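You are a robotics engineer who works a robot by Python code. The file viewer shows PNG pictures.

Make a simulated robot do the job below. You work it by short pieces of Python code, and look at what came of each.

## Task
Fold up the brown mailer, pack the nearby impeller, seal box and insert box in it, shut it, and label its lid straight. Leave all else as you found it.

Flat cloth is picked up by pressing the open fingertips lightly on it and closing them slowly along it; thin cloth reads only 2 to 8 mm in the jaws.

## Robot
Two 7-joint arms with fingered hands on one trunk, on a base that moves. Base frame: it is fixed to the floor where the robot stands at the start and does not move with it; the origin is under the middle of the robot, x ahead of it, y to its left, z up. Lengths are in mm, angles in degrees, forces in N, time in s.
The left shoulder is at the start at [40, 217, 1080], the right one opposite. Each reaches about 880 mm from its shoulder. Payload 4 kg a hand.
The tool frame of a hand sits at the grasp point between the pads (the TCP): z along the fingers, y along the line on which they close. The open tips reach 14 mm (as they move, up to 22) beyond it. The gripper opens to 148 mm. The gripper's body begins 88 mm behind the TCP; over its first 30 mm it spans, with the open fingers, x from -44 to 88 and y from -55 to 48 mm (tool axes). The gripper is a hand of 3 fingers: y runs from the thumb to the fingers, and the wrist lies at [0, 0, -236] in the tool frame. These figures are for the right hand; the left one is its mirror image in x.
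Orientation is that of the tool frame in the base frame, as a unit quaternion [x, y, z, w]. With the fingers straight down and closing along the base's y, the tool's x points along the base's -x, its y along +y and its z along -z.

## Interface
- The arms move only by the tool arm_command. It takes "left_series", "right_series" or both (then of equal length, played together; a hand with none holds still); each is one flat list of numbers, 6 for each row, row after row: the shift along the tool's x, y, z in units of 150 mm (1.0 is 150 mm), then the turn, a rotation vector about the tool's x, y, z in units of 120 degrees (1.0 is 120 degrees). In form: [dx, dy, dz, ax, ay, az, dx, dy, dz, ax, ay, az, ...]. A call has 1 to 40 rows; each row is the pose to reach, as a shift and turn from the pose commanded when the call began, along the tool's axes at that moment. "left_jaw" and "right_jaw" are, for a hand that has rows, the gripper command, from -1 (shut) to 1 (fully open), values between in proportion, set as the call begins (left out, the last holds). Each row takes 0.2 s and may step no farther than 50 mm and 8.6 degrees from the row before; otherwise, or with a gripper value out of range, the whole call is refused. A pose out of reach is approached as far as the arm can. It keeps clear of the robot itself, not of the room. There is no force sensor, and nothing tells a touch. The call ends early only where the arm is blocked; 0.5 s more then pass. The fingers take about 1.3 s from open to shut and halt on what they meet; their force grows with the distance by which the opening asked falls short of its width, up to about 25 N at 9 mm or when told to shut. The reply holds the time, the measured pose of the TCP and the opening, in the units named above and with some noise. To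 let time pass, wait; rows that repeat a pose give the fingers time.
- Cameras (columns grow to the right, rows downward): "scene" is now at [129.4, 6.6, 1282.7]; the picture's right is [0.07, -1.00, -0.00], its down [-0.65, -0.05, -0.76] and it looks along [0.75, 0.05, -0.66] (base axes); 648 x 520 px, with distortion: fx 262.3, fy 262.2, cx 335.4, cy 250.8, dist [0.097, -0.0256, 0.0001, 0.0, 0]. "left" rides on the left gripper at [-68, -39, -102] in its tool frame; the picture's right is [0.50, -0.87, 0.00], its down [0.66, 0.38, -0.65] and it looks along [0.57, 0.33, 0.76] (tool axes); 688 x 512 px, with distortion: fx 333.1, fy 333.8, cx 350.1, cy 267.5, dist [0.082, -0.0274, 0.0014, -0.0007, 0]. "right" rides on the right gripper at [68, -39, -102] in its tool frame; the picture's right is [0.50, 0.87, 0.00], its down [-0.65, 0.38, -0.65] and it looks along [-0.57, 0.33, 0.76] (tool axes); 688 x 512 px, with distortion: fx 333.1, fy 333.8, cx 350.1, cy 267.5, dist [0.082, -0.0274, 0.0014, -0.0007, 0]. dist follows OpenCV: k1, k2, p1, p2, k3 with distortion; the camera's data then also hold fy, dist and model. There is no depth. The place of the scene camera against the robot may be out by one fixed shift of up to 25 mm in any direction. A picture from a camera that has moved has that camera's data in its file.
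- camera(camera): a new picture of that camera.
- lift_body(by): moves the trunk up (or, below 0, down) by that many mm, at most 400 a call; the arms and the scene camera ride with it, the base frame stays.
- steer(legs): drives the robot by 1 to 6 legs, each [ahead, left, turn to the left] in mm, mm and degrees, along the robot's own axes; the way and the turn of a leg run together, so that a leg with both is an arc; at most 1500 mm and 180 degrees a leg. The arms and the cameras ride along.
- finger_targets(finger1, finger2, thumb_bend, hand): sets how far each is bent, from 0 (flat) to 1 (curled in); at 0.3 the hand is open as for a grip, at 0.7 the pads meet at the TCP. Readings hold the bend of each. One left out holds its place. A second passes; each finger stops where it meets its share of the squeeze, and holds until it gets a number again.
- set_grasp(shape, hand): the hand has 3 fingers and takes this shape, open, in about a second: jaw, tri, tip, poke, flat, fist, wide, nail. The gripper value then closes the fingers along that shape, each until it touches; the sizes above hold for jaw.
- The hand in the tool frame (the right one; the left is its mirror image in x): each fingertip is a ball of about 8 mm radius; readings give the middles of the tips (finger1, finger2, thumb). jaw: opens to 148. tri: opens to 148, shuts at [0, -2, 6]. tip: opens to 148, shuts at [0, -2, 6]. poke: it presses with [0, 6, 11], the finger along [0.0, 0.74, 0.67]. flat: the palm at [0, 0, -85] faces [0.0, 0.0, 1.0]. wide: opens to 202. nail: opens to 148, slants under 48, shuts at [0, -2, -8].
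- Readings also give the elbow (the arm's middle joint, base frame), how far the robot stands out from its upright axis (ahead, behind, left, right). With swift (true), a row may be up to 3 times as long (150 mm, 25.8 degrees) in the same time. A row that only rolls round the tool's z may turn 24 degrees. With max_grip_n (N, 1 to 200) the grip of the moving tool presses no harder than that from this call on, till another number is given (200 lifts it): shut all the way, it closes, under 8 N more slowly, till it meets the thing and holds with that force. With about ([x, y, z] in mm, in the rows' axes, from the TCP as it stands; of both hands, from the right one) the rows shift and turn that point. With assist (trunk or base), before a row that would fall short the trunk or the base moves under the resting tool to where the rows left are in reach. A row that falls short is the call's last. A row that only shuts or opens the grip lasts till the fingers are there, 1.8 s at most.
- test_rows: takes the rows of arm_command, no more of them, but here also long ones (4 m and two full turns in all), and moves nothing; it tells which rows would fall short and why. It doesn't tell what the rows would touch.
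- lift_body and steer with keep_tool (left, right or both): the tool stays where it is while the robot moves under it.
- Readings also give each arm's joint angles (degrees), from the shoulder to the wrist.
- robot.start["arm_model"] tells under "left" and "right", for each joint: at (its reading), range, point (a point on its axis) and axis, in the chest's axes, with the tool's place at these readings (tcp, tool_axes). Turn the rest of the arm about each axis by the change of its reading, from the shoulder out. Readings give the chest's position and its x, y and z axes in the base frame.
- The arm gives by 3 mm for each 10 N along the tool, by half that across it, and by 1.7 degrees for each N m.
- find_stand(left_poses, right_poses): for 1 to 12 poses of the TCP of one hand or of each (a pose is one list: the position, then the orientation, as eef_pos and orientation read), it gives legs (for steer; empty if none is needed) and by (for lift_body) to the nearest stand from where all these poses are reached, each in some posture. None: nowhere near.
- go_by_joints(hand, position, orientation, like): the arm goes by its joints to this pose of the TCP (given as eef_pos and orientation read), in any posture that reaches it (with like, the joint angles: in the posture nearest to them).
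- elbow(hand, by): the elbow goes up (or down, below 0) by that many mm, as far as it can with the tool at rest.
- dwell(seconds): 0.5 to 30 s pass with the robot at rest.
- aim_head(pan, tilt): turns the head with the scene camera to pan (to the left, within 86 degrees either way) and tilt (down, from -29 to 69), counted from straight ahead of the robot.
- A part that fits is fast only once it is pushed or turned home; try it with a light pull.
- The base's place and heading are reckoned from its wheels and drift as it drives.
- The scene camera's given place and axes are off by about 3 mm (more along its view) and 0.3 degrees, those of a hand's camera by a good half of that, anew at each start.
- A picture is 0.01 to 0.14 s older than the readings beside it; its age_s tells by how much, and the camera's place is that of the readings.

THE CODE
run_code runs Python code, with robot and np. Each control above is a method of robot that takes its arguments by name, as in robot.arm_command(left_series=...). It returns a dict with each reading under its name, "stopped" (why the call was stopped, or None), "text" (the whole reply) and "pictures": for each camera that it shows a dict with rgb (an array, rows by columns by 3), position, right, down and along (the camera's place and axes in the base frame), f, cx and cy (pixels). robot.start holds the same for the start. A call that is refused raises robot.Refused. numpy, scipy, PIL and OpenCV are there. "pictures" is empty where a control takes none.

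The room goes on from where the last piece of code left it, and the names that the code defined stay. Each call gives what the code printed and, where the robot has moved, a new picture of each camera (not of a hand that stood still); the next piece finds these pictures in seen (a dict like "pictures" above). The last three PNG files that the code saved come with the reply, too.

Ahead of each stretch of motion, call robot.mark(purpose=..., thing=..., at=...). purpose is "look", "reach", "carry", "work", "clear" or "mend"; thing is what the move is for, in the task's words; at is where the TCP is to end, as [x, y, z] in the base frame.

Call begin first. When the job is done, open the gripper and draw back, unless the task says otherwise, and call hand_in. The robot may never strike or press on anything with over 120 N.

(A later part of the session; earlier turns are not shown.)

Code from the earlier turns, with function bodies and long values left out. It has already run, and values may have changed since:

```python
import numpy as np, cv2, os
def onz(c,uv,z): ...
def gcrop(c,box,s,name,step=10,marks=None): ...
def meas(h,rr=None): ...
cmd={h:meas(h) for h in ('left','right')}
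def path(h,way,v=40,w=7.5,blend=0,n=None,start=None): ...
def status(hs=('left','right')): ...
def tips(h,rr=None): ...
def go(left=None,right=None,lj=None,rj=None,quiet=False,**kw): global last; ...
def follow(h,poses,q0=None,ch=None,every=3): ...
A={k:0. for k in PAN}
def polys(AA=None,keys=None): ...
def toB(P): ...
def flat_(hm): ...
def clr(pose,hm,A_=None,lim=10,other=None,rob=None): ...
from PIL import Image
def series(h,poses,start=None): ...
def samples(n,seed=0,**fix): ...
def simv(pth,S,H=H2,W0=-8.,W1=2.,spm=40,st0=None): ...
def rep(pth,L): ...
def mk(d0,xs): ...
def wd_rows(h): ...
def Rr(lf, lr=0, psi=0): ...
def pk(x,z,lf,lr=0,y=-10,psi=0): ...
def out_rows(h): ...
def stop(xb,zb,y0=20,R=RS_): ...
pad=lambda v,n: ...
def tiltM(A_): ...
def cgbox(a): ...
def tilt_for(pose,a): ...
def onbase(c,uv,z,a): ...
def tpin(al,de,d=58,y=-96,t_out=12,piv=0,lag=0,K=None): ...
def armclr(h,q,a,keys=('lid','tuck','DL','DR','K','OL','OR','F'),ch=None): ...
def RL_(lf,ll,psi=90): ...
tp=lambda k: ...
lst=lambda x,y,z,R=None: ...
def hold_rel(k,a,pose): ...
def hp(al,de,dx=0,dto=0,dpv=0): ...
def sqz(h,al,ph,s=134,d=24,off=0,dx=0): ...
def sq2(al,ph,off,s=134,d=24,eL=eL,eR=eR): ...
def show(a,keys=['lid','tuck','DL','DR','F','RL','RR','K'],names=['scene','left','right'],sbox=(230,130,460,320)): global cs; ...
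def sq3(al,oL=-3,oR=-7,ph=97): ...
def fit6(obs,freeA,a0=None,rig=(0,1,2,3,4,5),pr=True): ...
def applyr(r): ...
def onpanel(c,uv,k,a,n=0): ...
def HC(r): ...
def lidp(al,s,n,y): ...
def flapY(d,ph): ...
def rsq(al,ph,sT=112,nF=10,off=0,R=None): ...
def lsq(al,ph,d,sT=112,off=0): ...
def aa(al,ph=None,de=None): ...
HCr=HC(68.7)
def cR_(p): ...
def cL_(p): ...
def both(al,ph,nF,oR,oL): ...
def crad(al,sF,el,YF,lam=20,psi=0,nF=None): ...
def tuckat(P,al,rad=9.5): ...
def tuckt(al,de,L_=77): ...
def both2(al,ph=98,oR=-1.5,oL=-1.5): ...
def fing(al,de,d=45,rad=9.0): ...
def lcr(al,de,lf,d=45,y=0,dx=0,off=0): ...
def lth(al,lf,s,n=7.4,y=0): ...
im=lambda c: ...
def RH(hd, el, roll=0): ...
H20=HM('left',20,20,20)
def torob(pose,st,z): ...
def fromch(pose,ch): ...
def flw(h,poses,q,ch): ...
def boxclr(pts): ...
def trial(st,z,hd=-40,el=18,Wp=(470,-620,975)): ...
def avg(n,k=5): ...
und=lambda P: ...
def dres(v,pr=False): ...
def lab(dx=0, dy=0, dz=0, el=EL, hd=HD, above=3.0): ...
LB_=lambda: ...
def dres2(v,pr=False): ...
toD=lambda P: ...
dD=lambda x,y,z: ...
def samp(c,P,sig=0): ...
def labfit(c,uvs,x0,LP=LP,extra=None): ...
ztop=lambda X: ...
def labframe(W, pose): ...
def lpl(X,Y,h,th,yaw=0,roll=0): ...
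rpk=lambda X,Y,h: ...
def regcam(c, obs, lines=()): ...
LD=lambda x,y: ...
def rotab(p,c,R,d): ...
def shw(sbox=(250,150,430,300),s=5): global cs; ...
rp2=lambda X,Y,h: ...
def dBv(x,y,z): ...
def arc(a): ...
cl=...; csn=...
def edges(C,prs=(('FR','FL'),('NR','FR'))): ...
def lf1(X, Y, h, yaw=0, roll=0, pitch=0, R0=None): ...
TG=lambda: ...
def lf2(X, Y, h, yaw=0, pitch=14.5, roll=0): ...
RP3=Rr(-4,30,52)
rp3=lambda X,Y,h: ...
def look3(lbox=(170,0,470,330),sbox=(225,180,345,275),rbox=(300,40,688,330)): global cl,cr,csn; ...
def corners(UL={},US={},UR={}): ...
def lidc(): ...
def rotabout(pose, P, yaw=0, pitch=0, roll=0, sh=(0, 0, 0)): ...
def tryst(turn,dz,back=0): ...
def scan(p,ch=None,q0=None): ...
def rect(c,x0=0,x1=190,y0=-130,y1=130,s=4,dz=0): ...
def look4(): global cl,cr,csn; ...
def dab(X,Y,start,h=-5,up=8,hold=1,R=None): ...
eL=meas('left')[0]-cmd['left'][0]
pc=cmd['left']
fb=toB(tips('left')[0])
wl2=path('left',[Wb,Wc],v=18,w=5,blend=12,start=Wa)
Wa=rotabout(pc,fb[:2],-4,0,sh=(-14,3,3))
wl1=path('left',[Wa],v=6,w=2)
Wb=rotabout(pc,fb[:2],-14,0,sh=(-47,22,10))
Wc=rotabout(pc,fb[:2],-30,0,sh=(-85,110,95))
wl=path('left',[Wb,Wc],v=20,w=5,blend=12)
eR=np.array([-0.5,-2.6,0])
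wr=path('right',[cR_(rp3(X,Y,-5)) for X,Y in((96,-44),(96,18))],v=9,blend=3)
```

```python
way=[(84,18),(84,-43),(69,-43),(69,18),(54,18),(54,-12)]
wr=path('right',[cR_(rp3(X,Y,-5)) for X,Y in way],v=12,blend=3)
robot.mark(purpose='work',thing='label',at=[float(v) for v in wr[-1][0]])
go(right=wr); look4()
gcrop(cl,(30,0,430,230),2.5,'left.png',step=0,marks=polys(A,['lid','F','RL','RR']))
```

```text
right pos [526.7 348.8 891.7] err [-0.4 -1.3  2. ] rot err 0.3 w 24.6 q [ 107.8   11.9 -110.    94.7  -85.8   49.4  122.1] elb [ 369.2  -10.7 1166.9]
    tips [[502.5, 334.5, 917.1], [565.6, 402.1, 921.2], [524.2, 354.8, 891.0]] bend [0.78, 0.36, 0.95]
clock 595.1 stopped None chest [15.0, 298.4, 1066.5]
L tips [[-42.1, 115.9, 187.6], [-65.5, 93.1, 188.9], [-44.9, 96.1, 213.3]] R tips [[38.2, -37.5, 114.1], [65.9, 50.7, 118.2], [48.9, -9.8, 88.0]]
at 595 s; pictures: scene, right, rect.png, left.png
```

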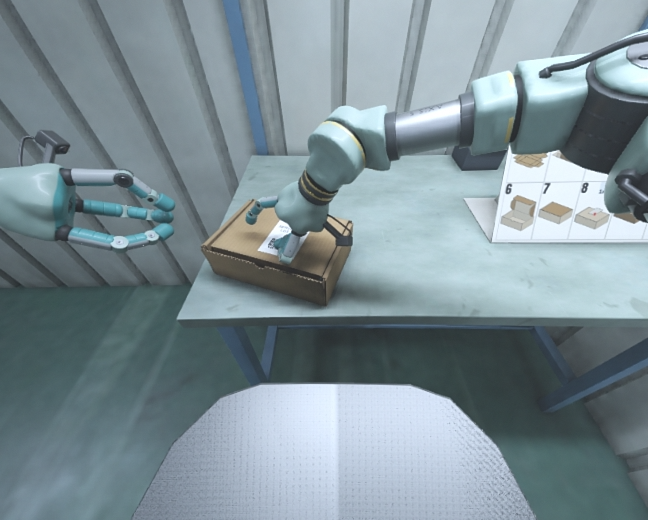

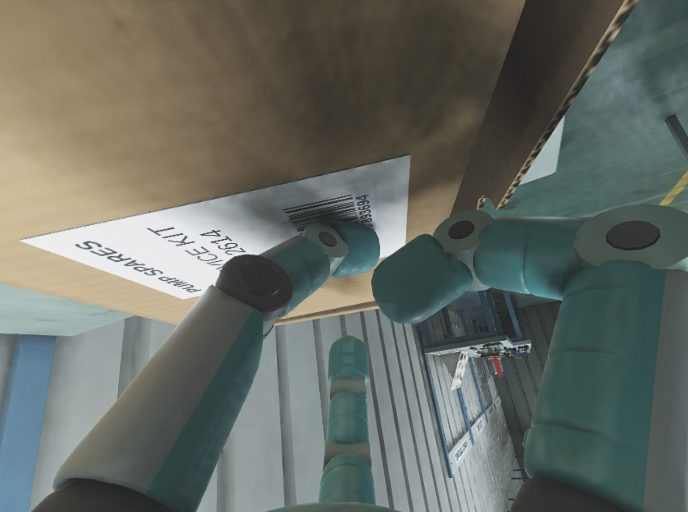

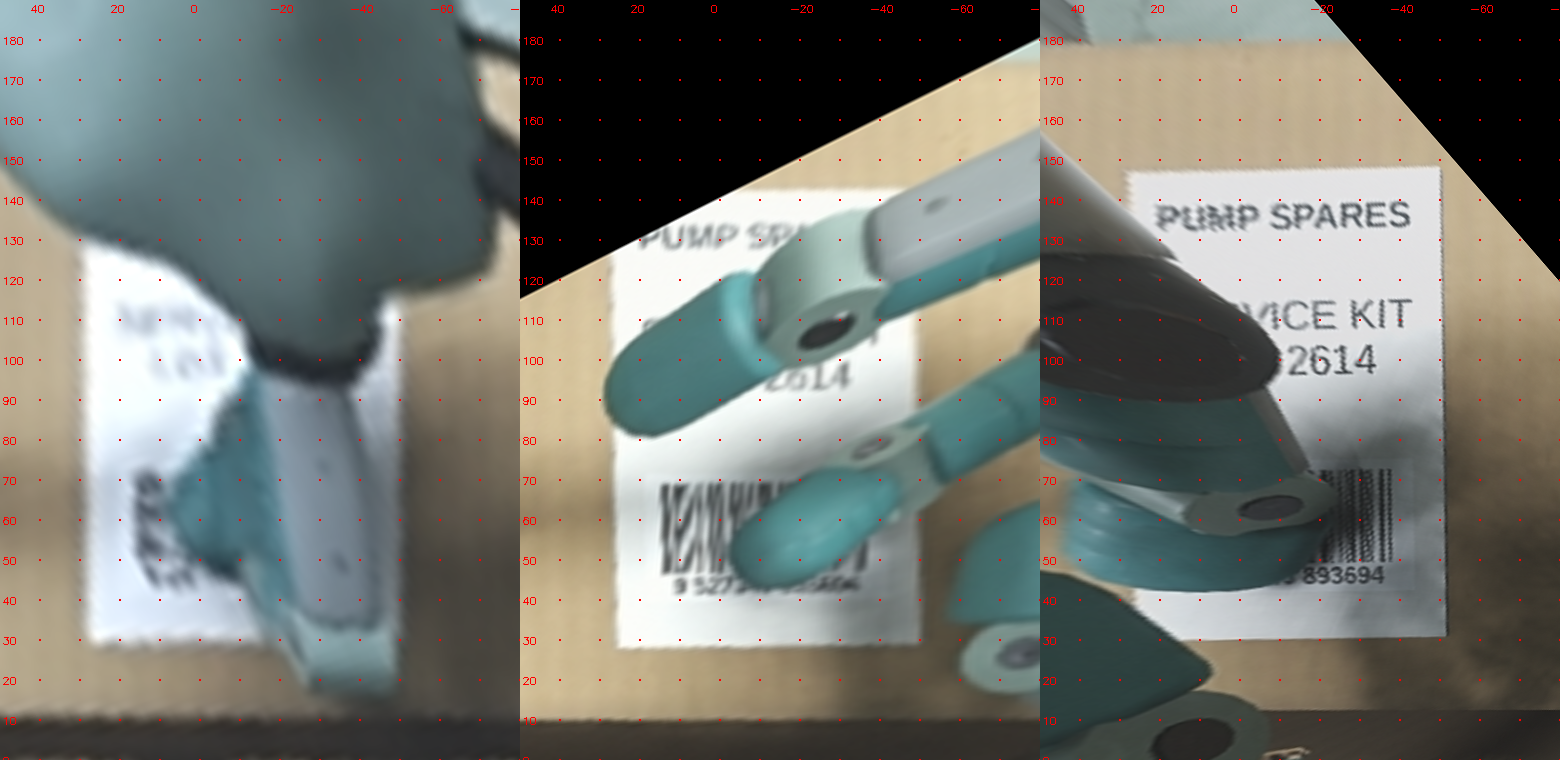

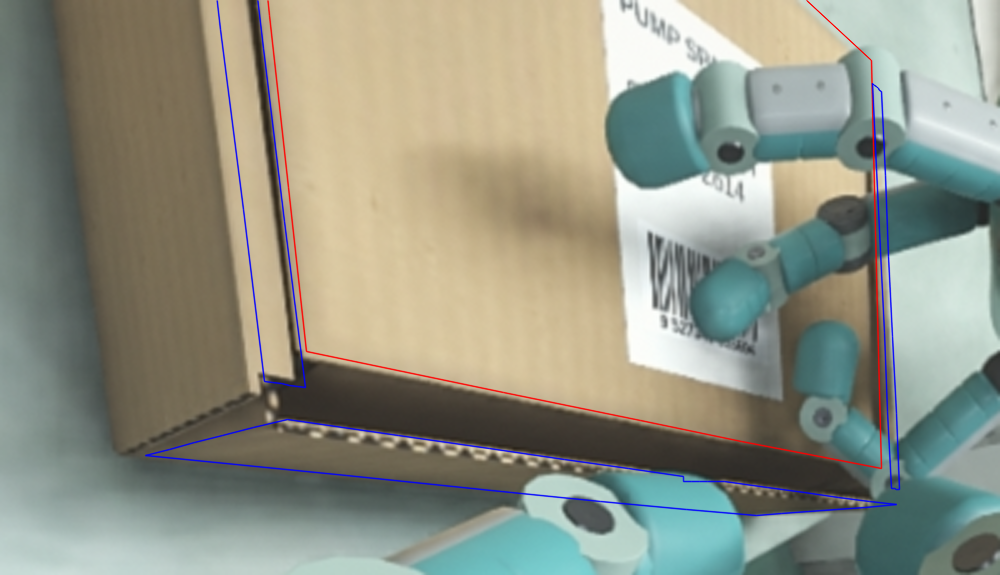

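```python
way=[(54,-44),(41,-44),(41,17),(130,17)]
wr=path('right',[cR_(rp3(X,Y,-5)) for X,Y in way],v=13,blend=3)
up=cR_(rp3(130,12,22)); fin=(np.array([560.,130.,1040.]),RP3)
wr2=path('right',[up,fin],v=30,blend=15,start=wr[-1])
print(robot.test_rows(right_series=series('right',wr+wr2))['text'][:200]); follow('right',wr2,every=3)
```

```text
every row is in reach
right fingertips at the last pose, as now bent (base frame): [[535.0, 113.0, 1065.0], [597.0, 180.0, 1069.0], [557.0, 133.0, 1039.0]]
0 [605.6 336.1 917.5] q [ 105.    7. -107.   70.  -76.   62.   96.] e 0 0 elb [ 377.   22. 1153.] wr [ 568.  224. 1121.]
3 [590.5 268.4 959.7] q [ 110.   17. -106.   78.  -75.   66.   92.] e 0 0 elb [ 353.  -39. 1180.] wr [ 553.  156. 1163.]
6 [575.3 199.2 999.9] q [ 114.   26. -106.   81.  -73.   72.   86.] e 0 0 elb [ 321.  -90. 1200.] wr [ 537.   87. 1204.]
9 [ 560.  130. 1040.] q [ 119.   34. -107.   81.  -72.   81.   76.] e 0 0 elb [ 287. -130. 1215.] wr [ 522.   18. 1244.]
at 595 s; pictures: scene
```

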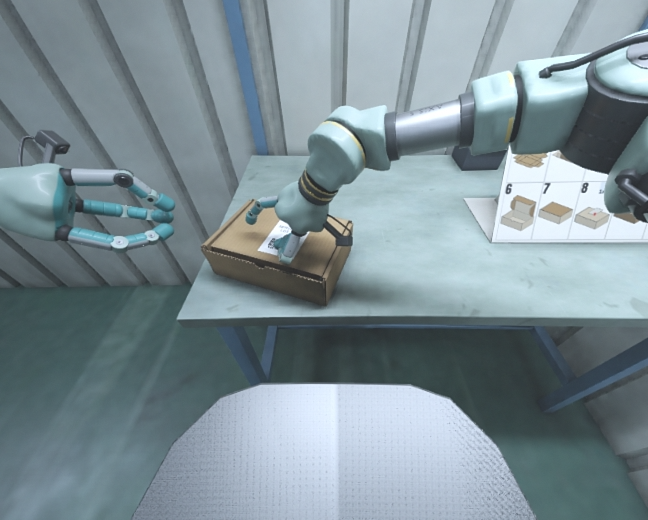

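```python
print('board foot',onz(csn,(495,242),803),onz(csn,(465,198),803))
robot.mark(purpose='work',thing='label',at=[float(v) for v in wr[-1][0]])
go(right=wr,quiet=True)
mid=(np.array([588.,285.,985.]),RP3)
wr2=path('right',[up,mid],v=28,blend=12)
robot.mark(purpose='clear',thing='label',at=[float(v) for v in wr2[-1][0]])
go(right=wr2); look4()
gcrop(csn,(190,180,370,315),6,'scene.png',step=0); gcrop(cl,(30,0,430,230),2.5,'left.png',step=0)
```

```text
board foot [ 565.2 -158.5  803. ] [ 753.9 -172.9  803. ]
right pos [586.5 282.  985.4] err [-1.5 -3.   0.4] rot err 0.1 w 28.2 q [ 112.2   16.2 -104.9   78.4  -74.9   68.1   94.5] elb [ 352.8  -32.9 1196.3]
    tips [[562.4, 267.9, 1010.9], [625.6, 335.4, 1014.6], [587.2, 285.4, 980.5]] bend [0.78, 0.36, 0.92]
clock 600.0 stopped None chest [15.9, 298.4, 1066.9]
L tips [[-41.8, 116.3, 187.2], [-65.2, 93.4, 188.5], [-44.6, 96.4, 212.9]] R tips [[120.8, -71.8, 207.9], [148.8, 16.4, 211.6], [135.7, -45.3, 177.5]]
at 600 s; pictures: scene, right, rect.png, scene.png, left.png
```

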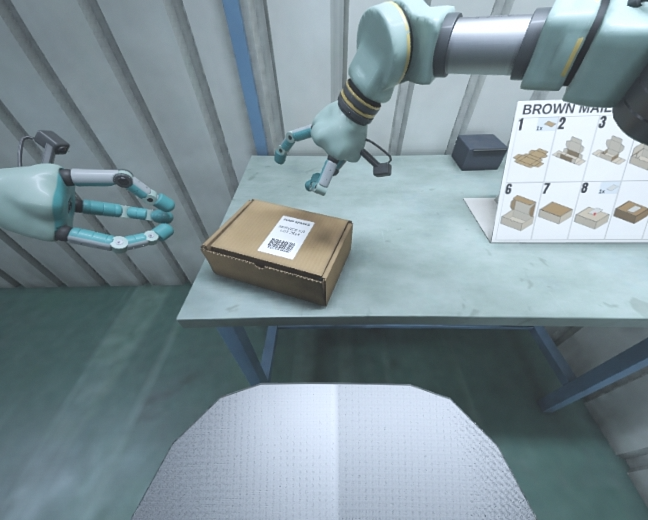

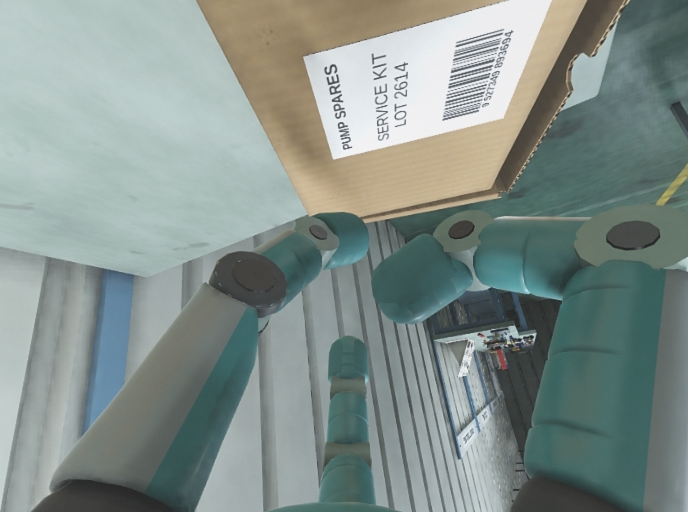

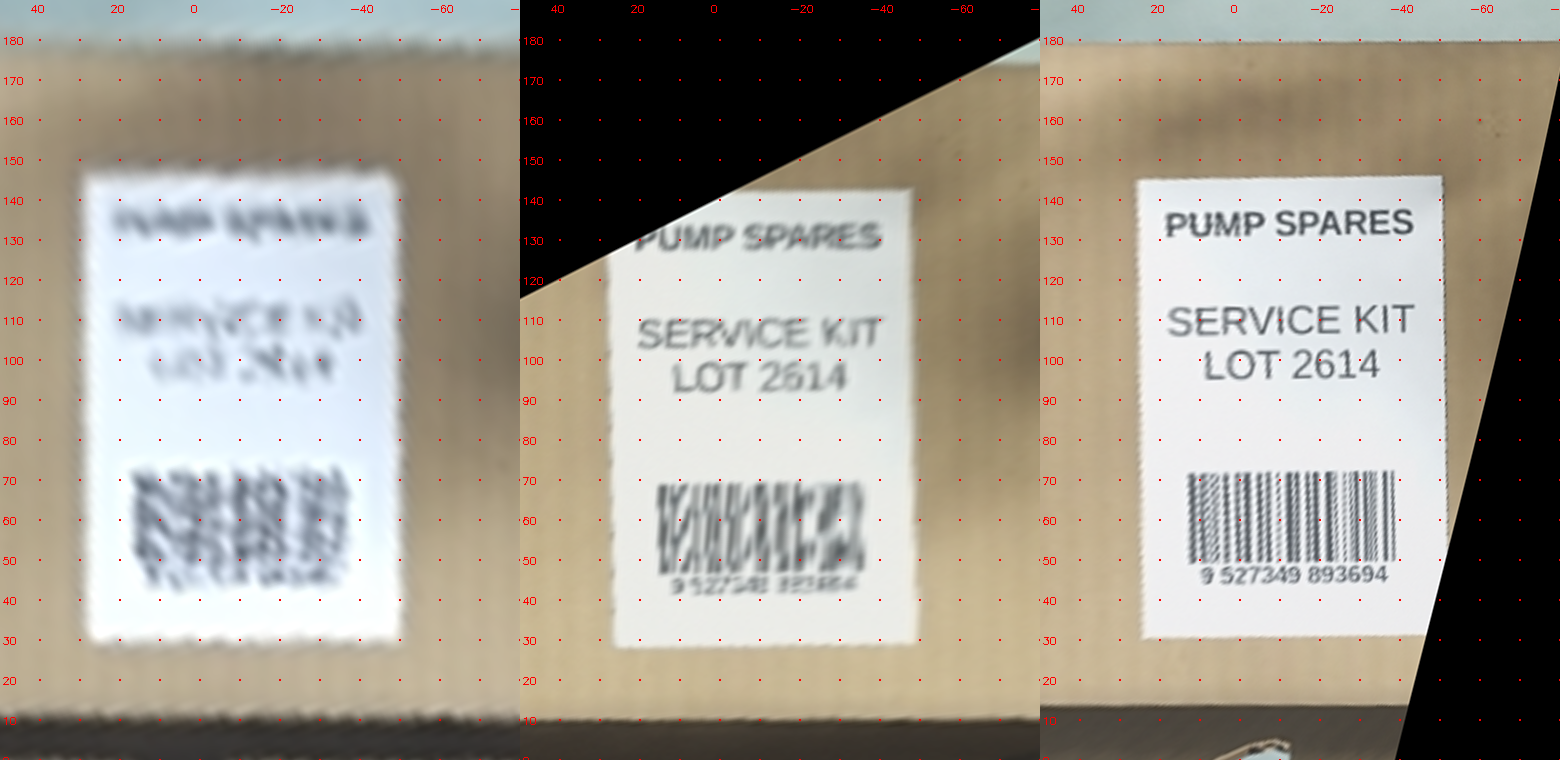

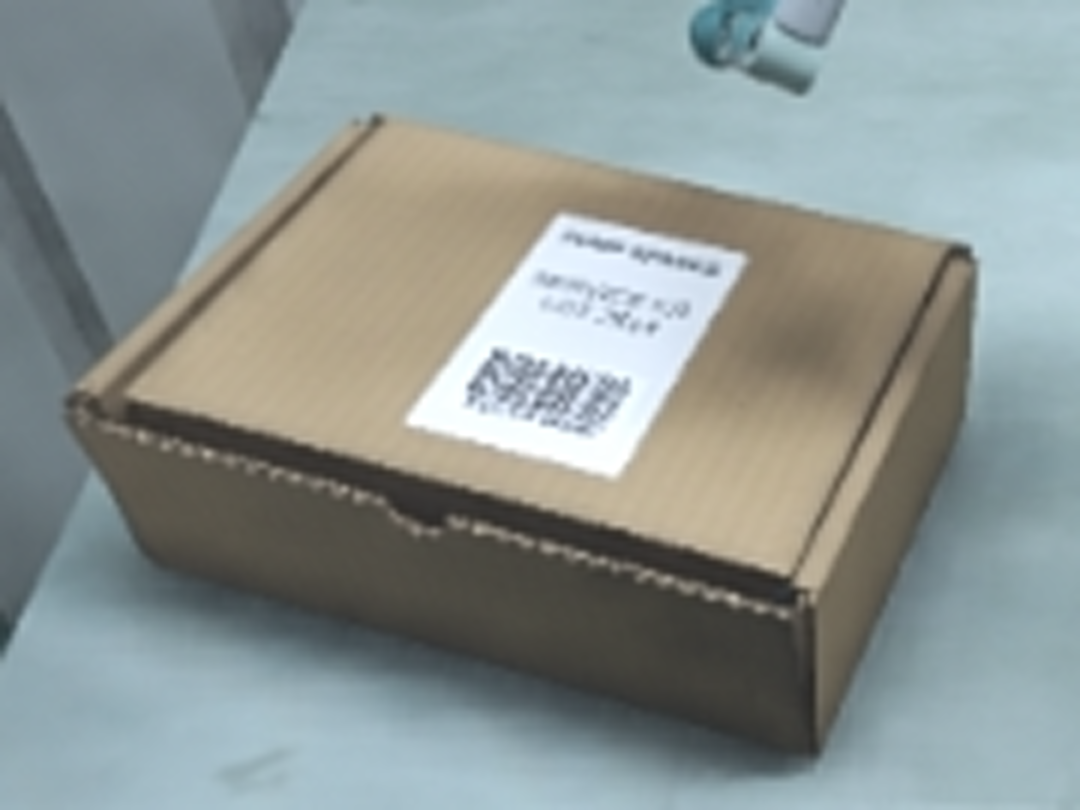

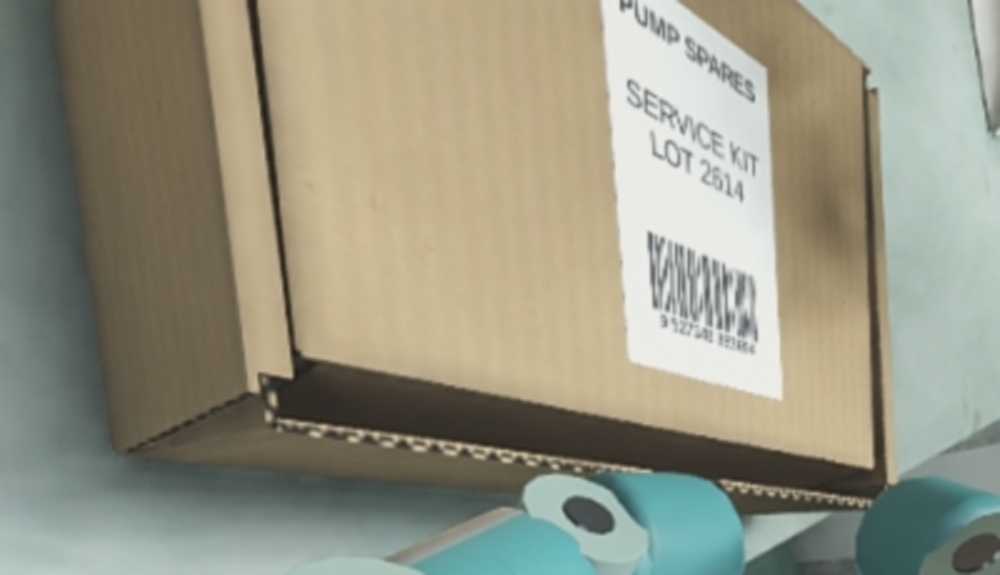

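```python
fin=(np.array([530.,110.,1040.]),RP3)
wr=path('right',[fin],v=35)
wl=path('left',[(cmd['left'][0]+[0,45,45],cmd['left'][1])],n=len(wr))
t=robot.test_rows(left_series=series('left',wl),right_series=series('right',wr)); print(t['text'][:200]); follow('left',wl,every=9)
if 'every row' in t['text']:
    robot.mark(purpose='clear',thing='brown mailer',at=[float(v) for v in fin[0]])
    go(left=wl,right=wr,lj=1.0,quiet=True)
    last=robot.set_grasp(shape='jaw',hand='right'); status()
    csn=avg('scene',8); cl=avg('left',3)
    gcrop(csn,(190,180,370,315),6,'scene.png',step=0); gcrop(csn,(440,85,648,255),5,'board.png',step=0); Image.fromarray(rect(csn,-10,190,-135,135,4,dz=-1)).save('rect.png')
```

```text
every row is in reach
left fingertips at the last pose, as now bent (base frame): [[497.0, 554.0, 1036.0], [466.0, 544.0, 1037.0], [487.0, 537.0, 1062.0]]
right fingertips at the last pose, as now ben
0 [ 480.   515.8 1009.1] q [ 60.  82. -47. 115. -65.  62. -58.] e 0 0 elb [ 188.  859. 1049.] wr [ 419.  717. 1116.]
5 [ 480.   553.3 1046.6] q [ 63.  84. -44. 109. -64.  73. -63.] e 0 0 elb [ 179.  862. 1060.] wr [ 419.  754. 1154.]
left pos [ 481.3  548.7 1046.8] err [ 1.3 -4.6  0.2] rot err 0.3 w 147.9 q [ 62.8  84.5 -43.3 109.6 -63.3  72.1 -62.6] elb [ 177.1  860.6 1060.2]
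    tips [[542.8, 582.7, 1004.3], [408.0, 538.4, 1010.8], [497.1, 509.3, 1117.1]] bend [0.3, 0.3, 0.3]
right pos [ 528.5  105.6 1037.8] err [-1.5 -4.4 -2.2] rot err 0.2 w 143.4 q [ 120.4   40.6 -106.    90.4  -74.4   80.8   79.9] elb [ 262.4 -165.6 1209.9]
    tips [[453.0, 117.3, 1022.0], [572.4, 165.1, 1072.4], [565.7, 45.4, 1003.6]] bend [0.32, 0.3, 0.32]
clock 602.6 stopped None chest [15.9, 297.4, 1066.2]
at 603 s; pictures: scene, right, left, scene.png, board.png, rect.png
```

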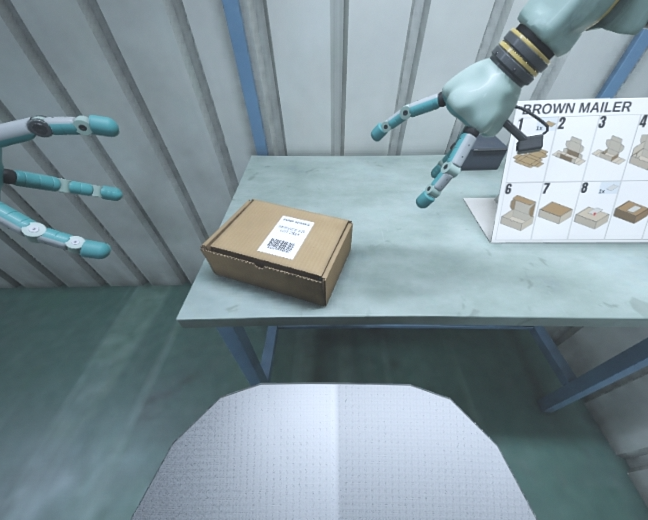

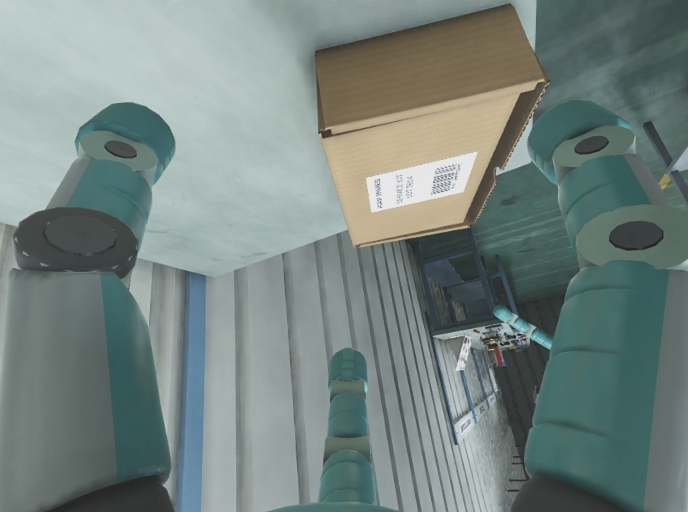

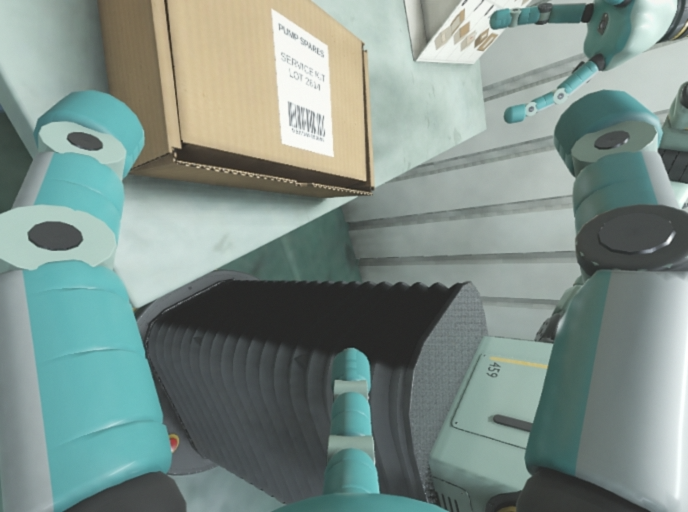

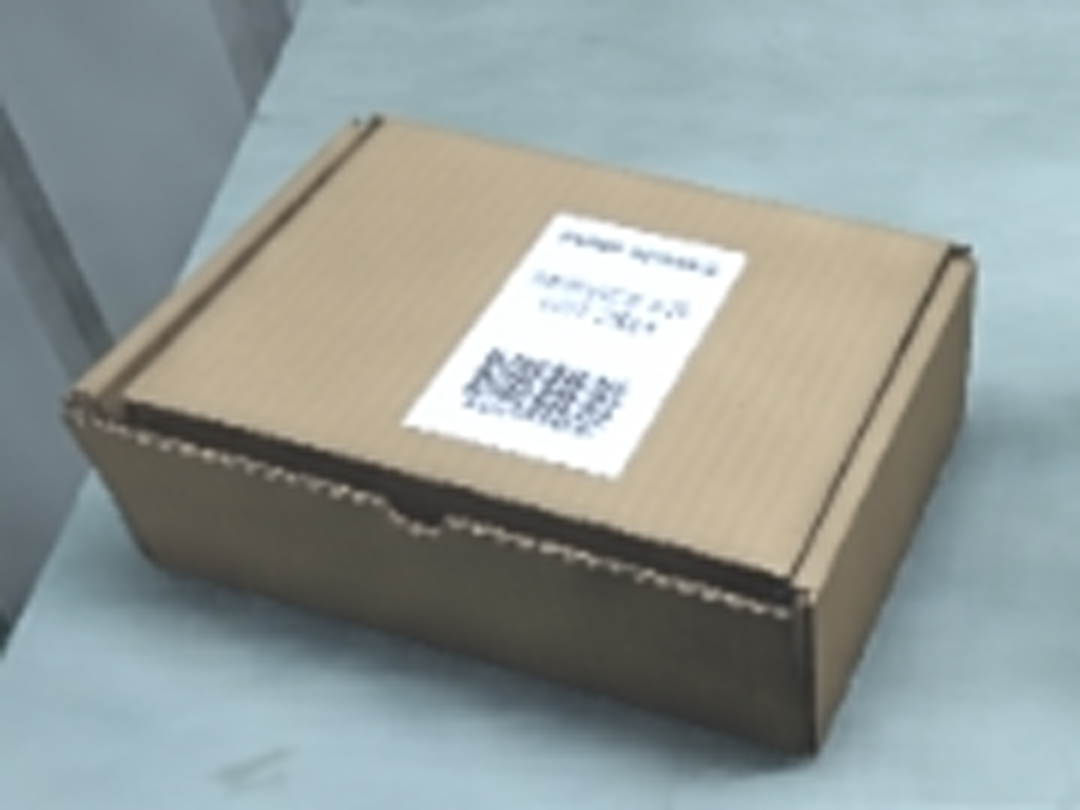

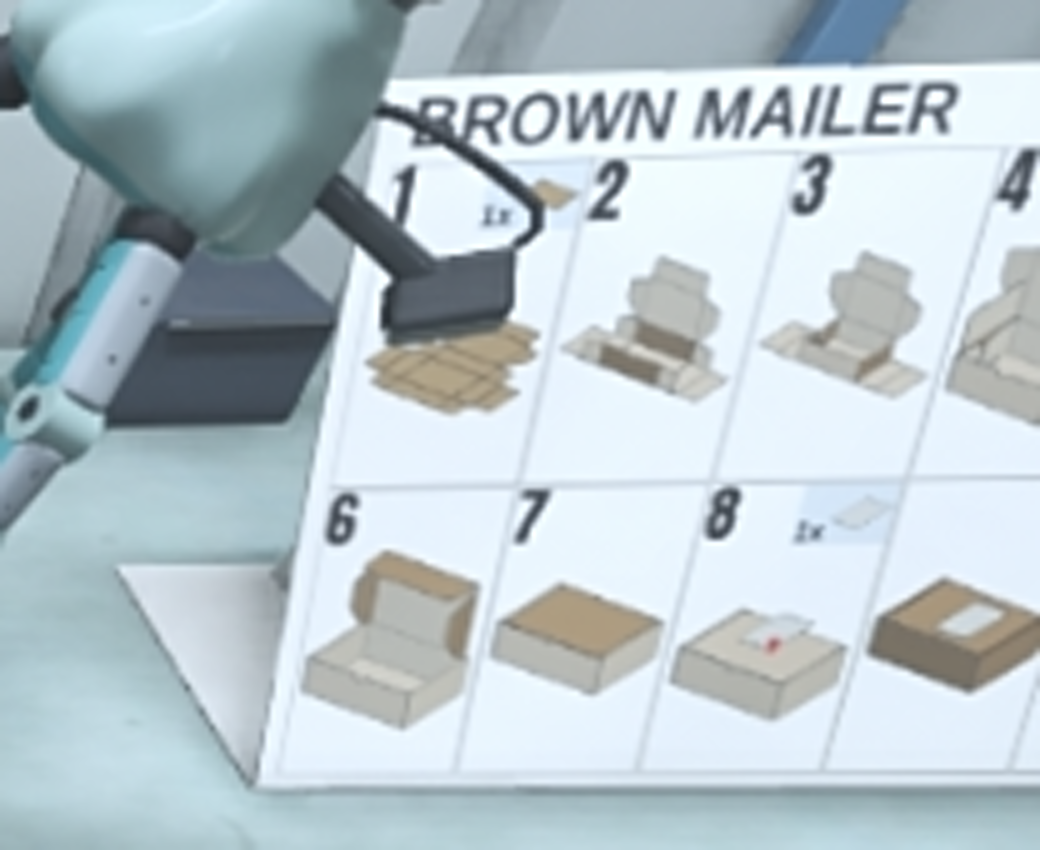

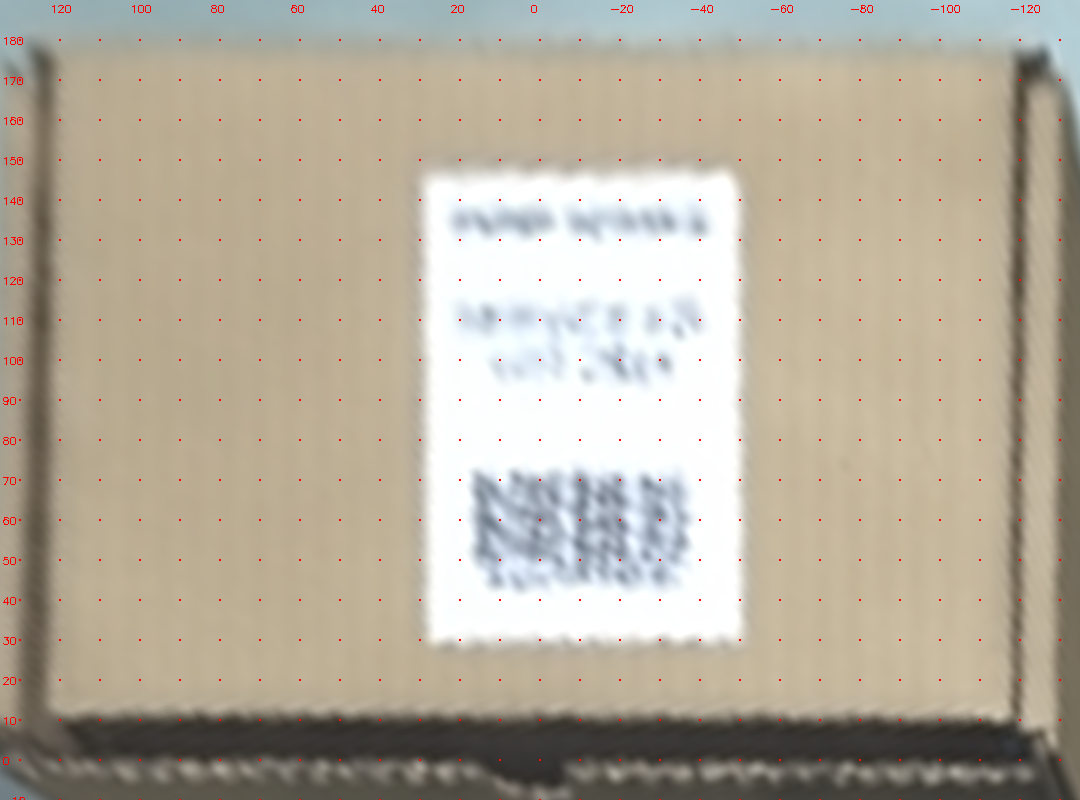

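```python
print(A)
cr=avg('right',4); cl=avg('left',4)
gcrop(cr,(300,0,570,260),4,'right.png',step=0); gcrop(cl,(90,0,390,215),4,'left.png',step=0)
gcrop(cr,(300,0,570,260),4,'right2.png',step=0,marks=polys(A,['lid','F','K']))
```

```text
{'base': 0.0, 'F': np.float64(86.51314722317255), 'FL': 90.0, 'FR': 90, 'K': np.float64(86.4687819516187), 'KL': 90.0, 'KR': 90, 'lid': np.float64(95.0312180483813), 'DL': 88, 'DR': 88, 'tuck': 86, 'OL': 90.0, 'RL': 88.0, 'IL': 93.0, 'OR': 90, 'RR': 88, 'IR': 93, 'tilt': 0}
at 603 s; pictures: right.png, left.png, right2.png
```

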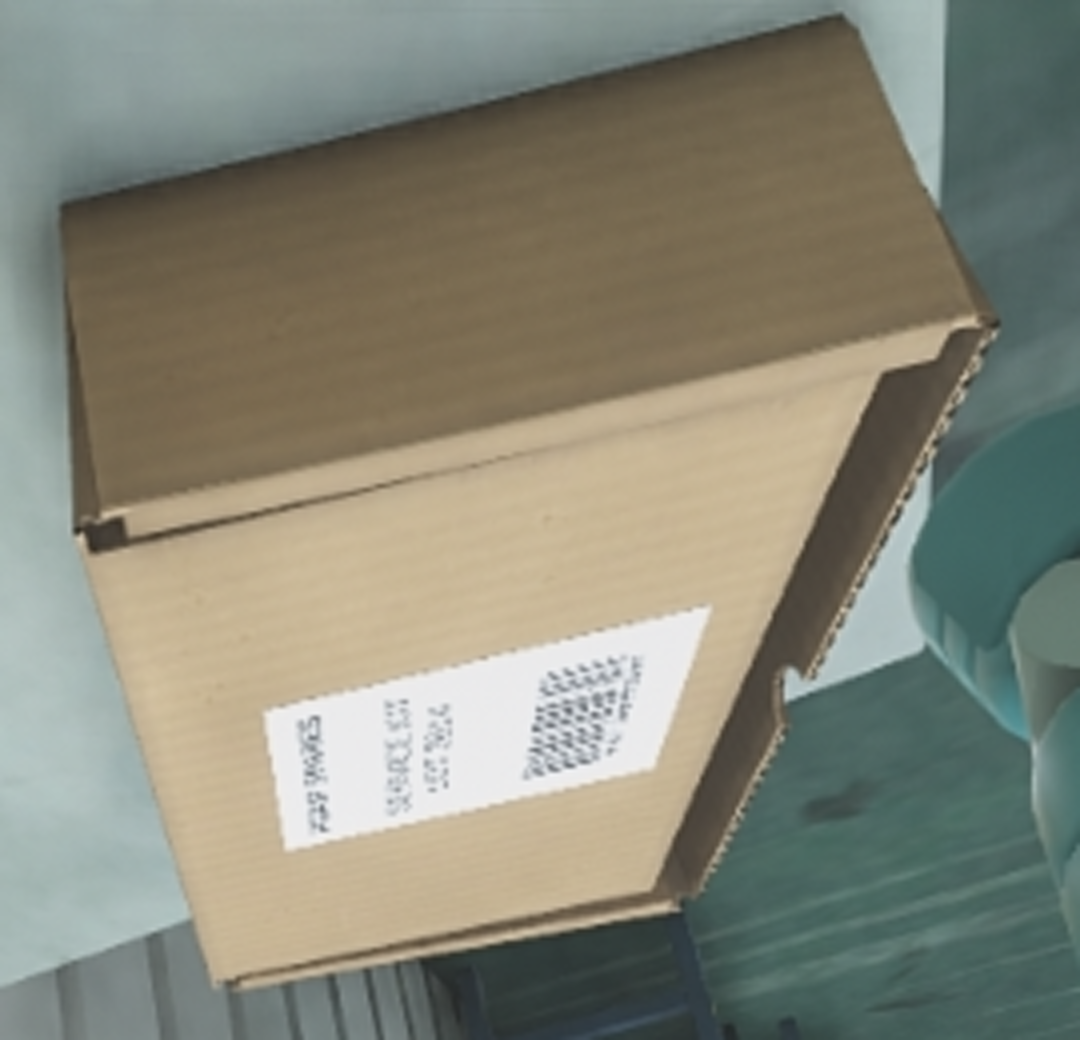

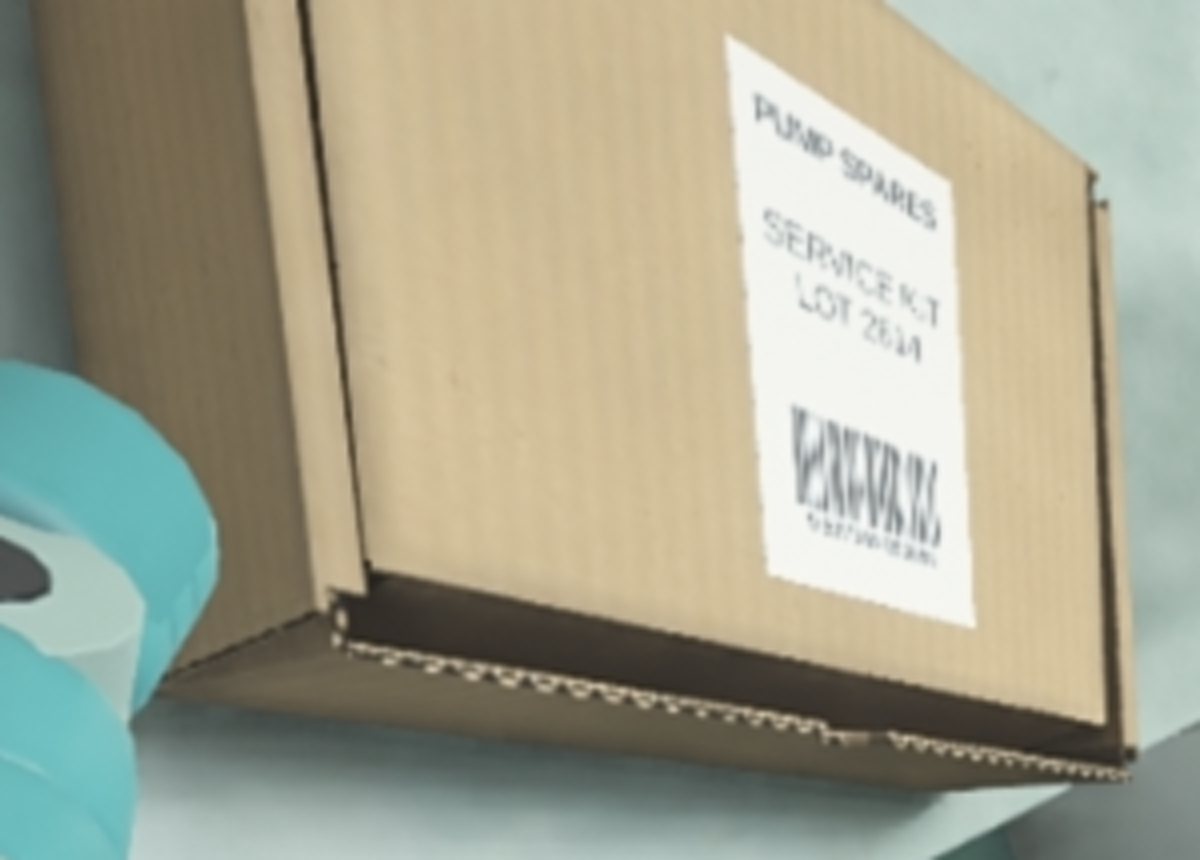

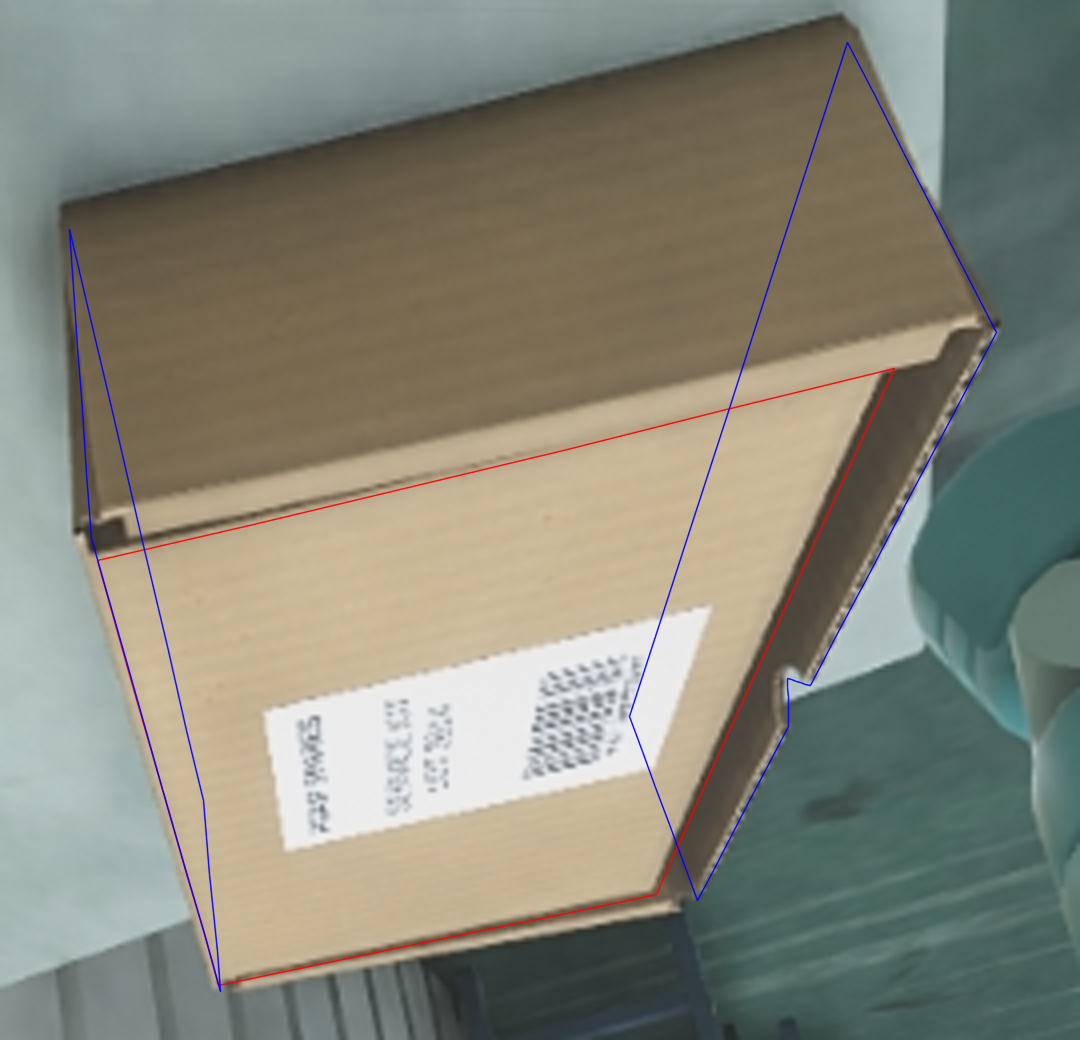

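Request:
hand_in()

```text
Handed in.
```

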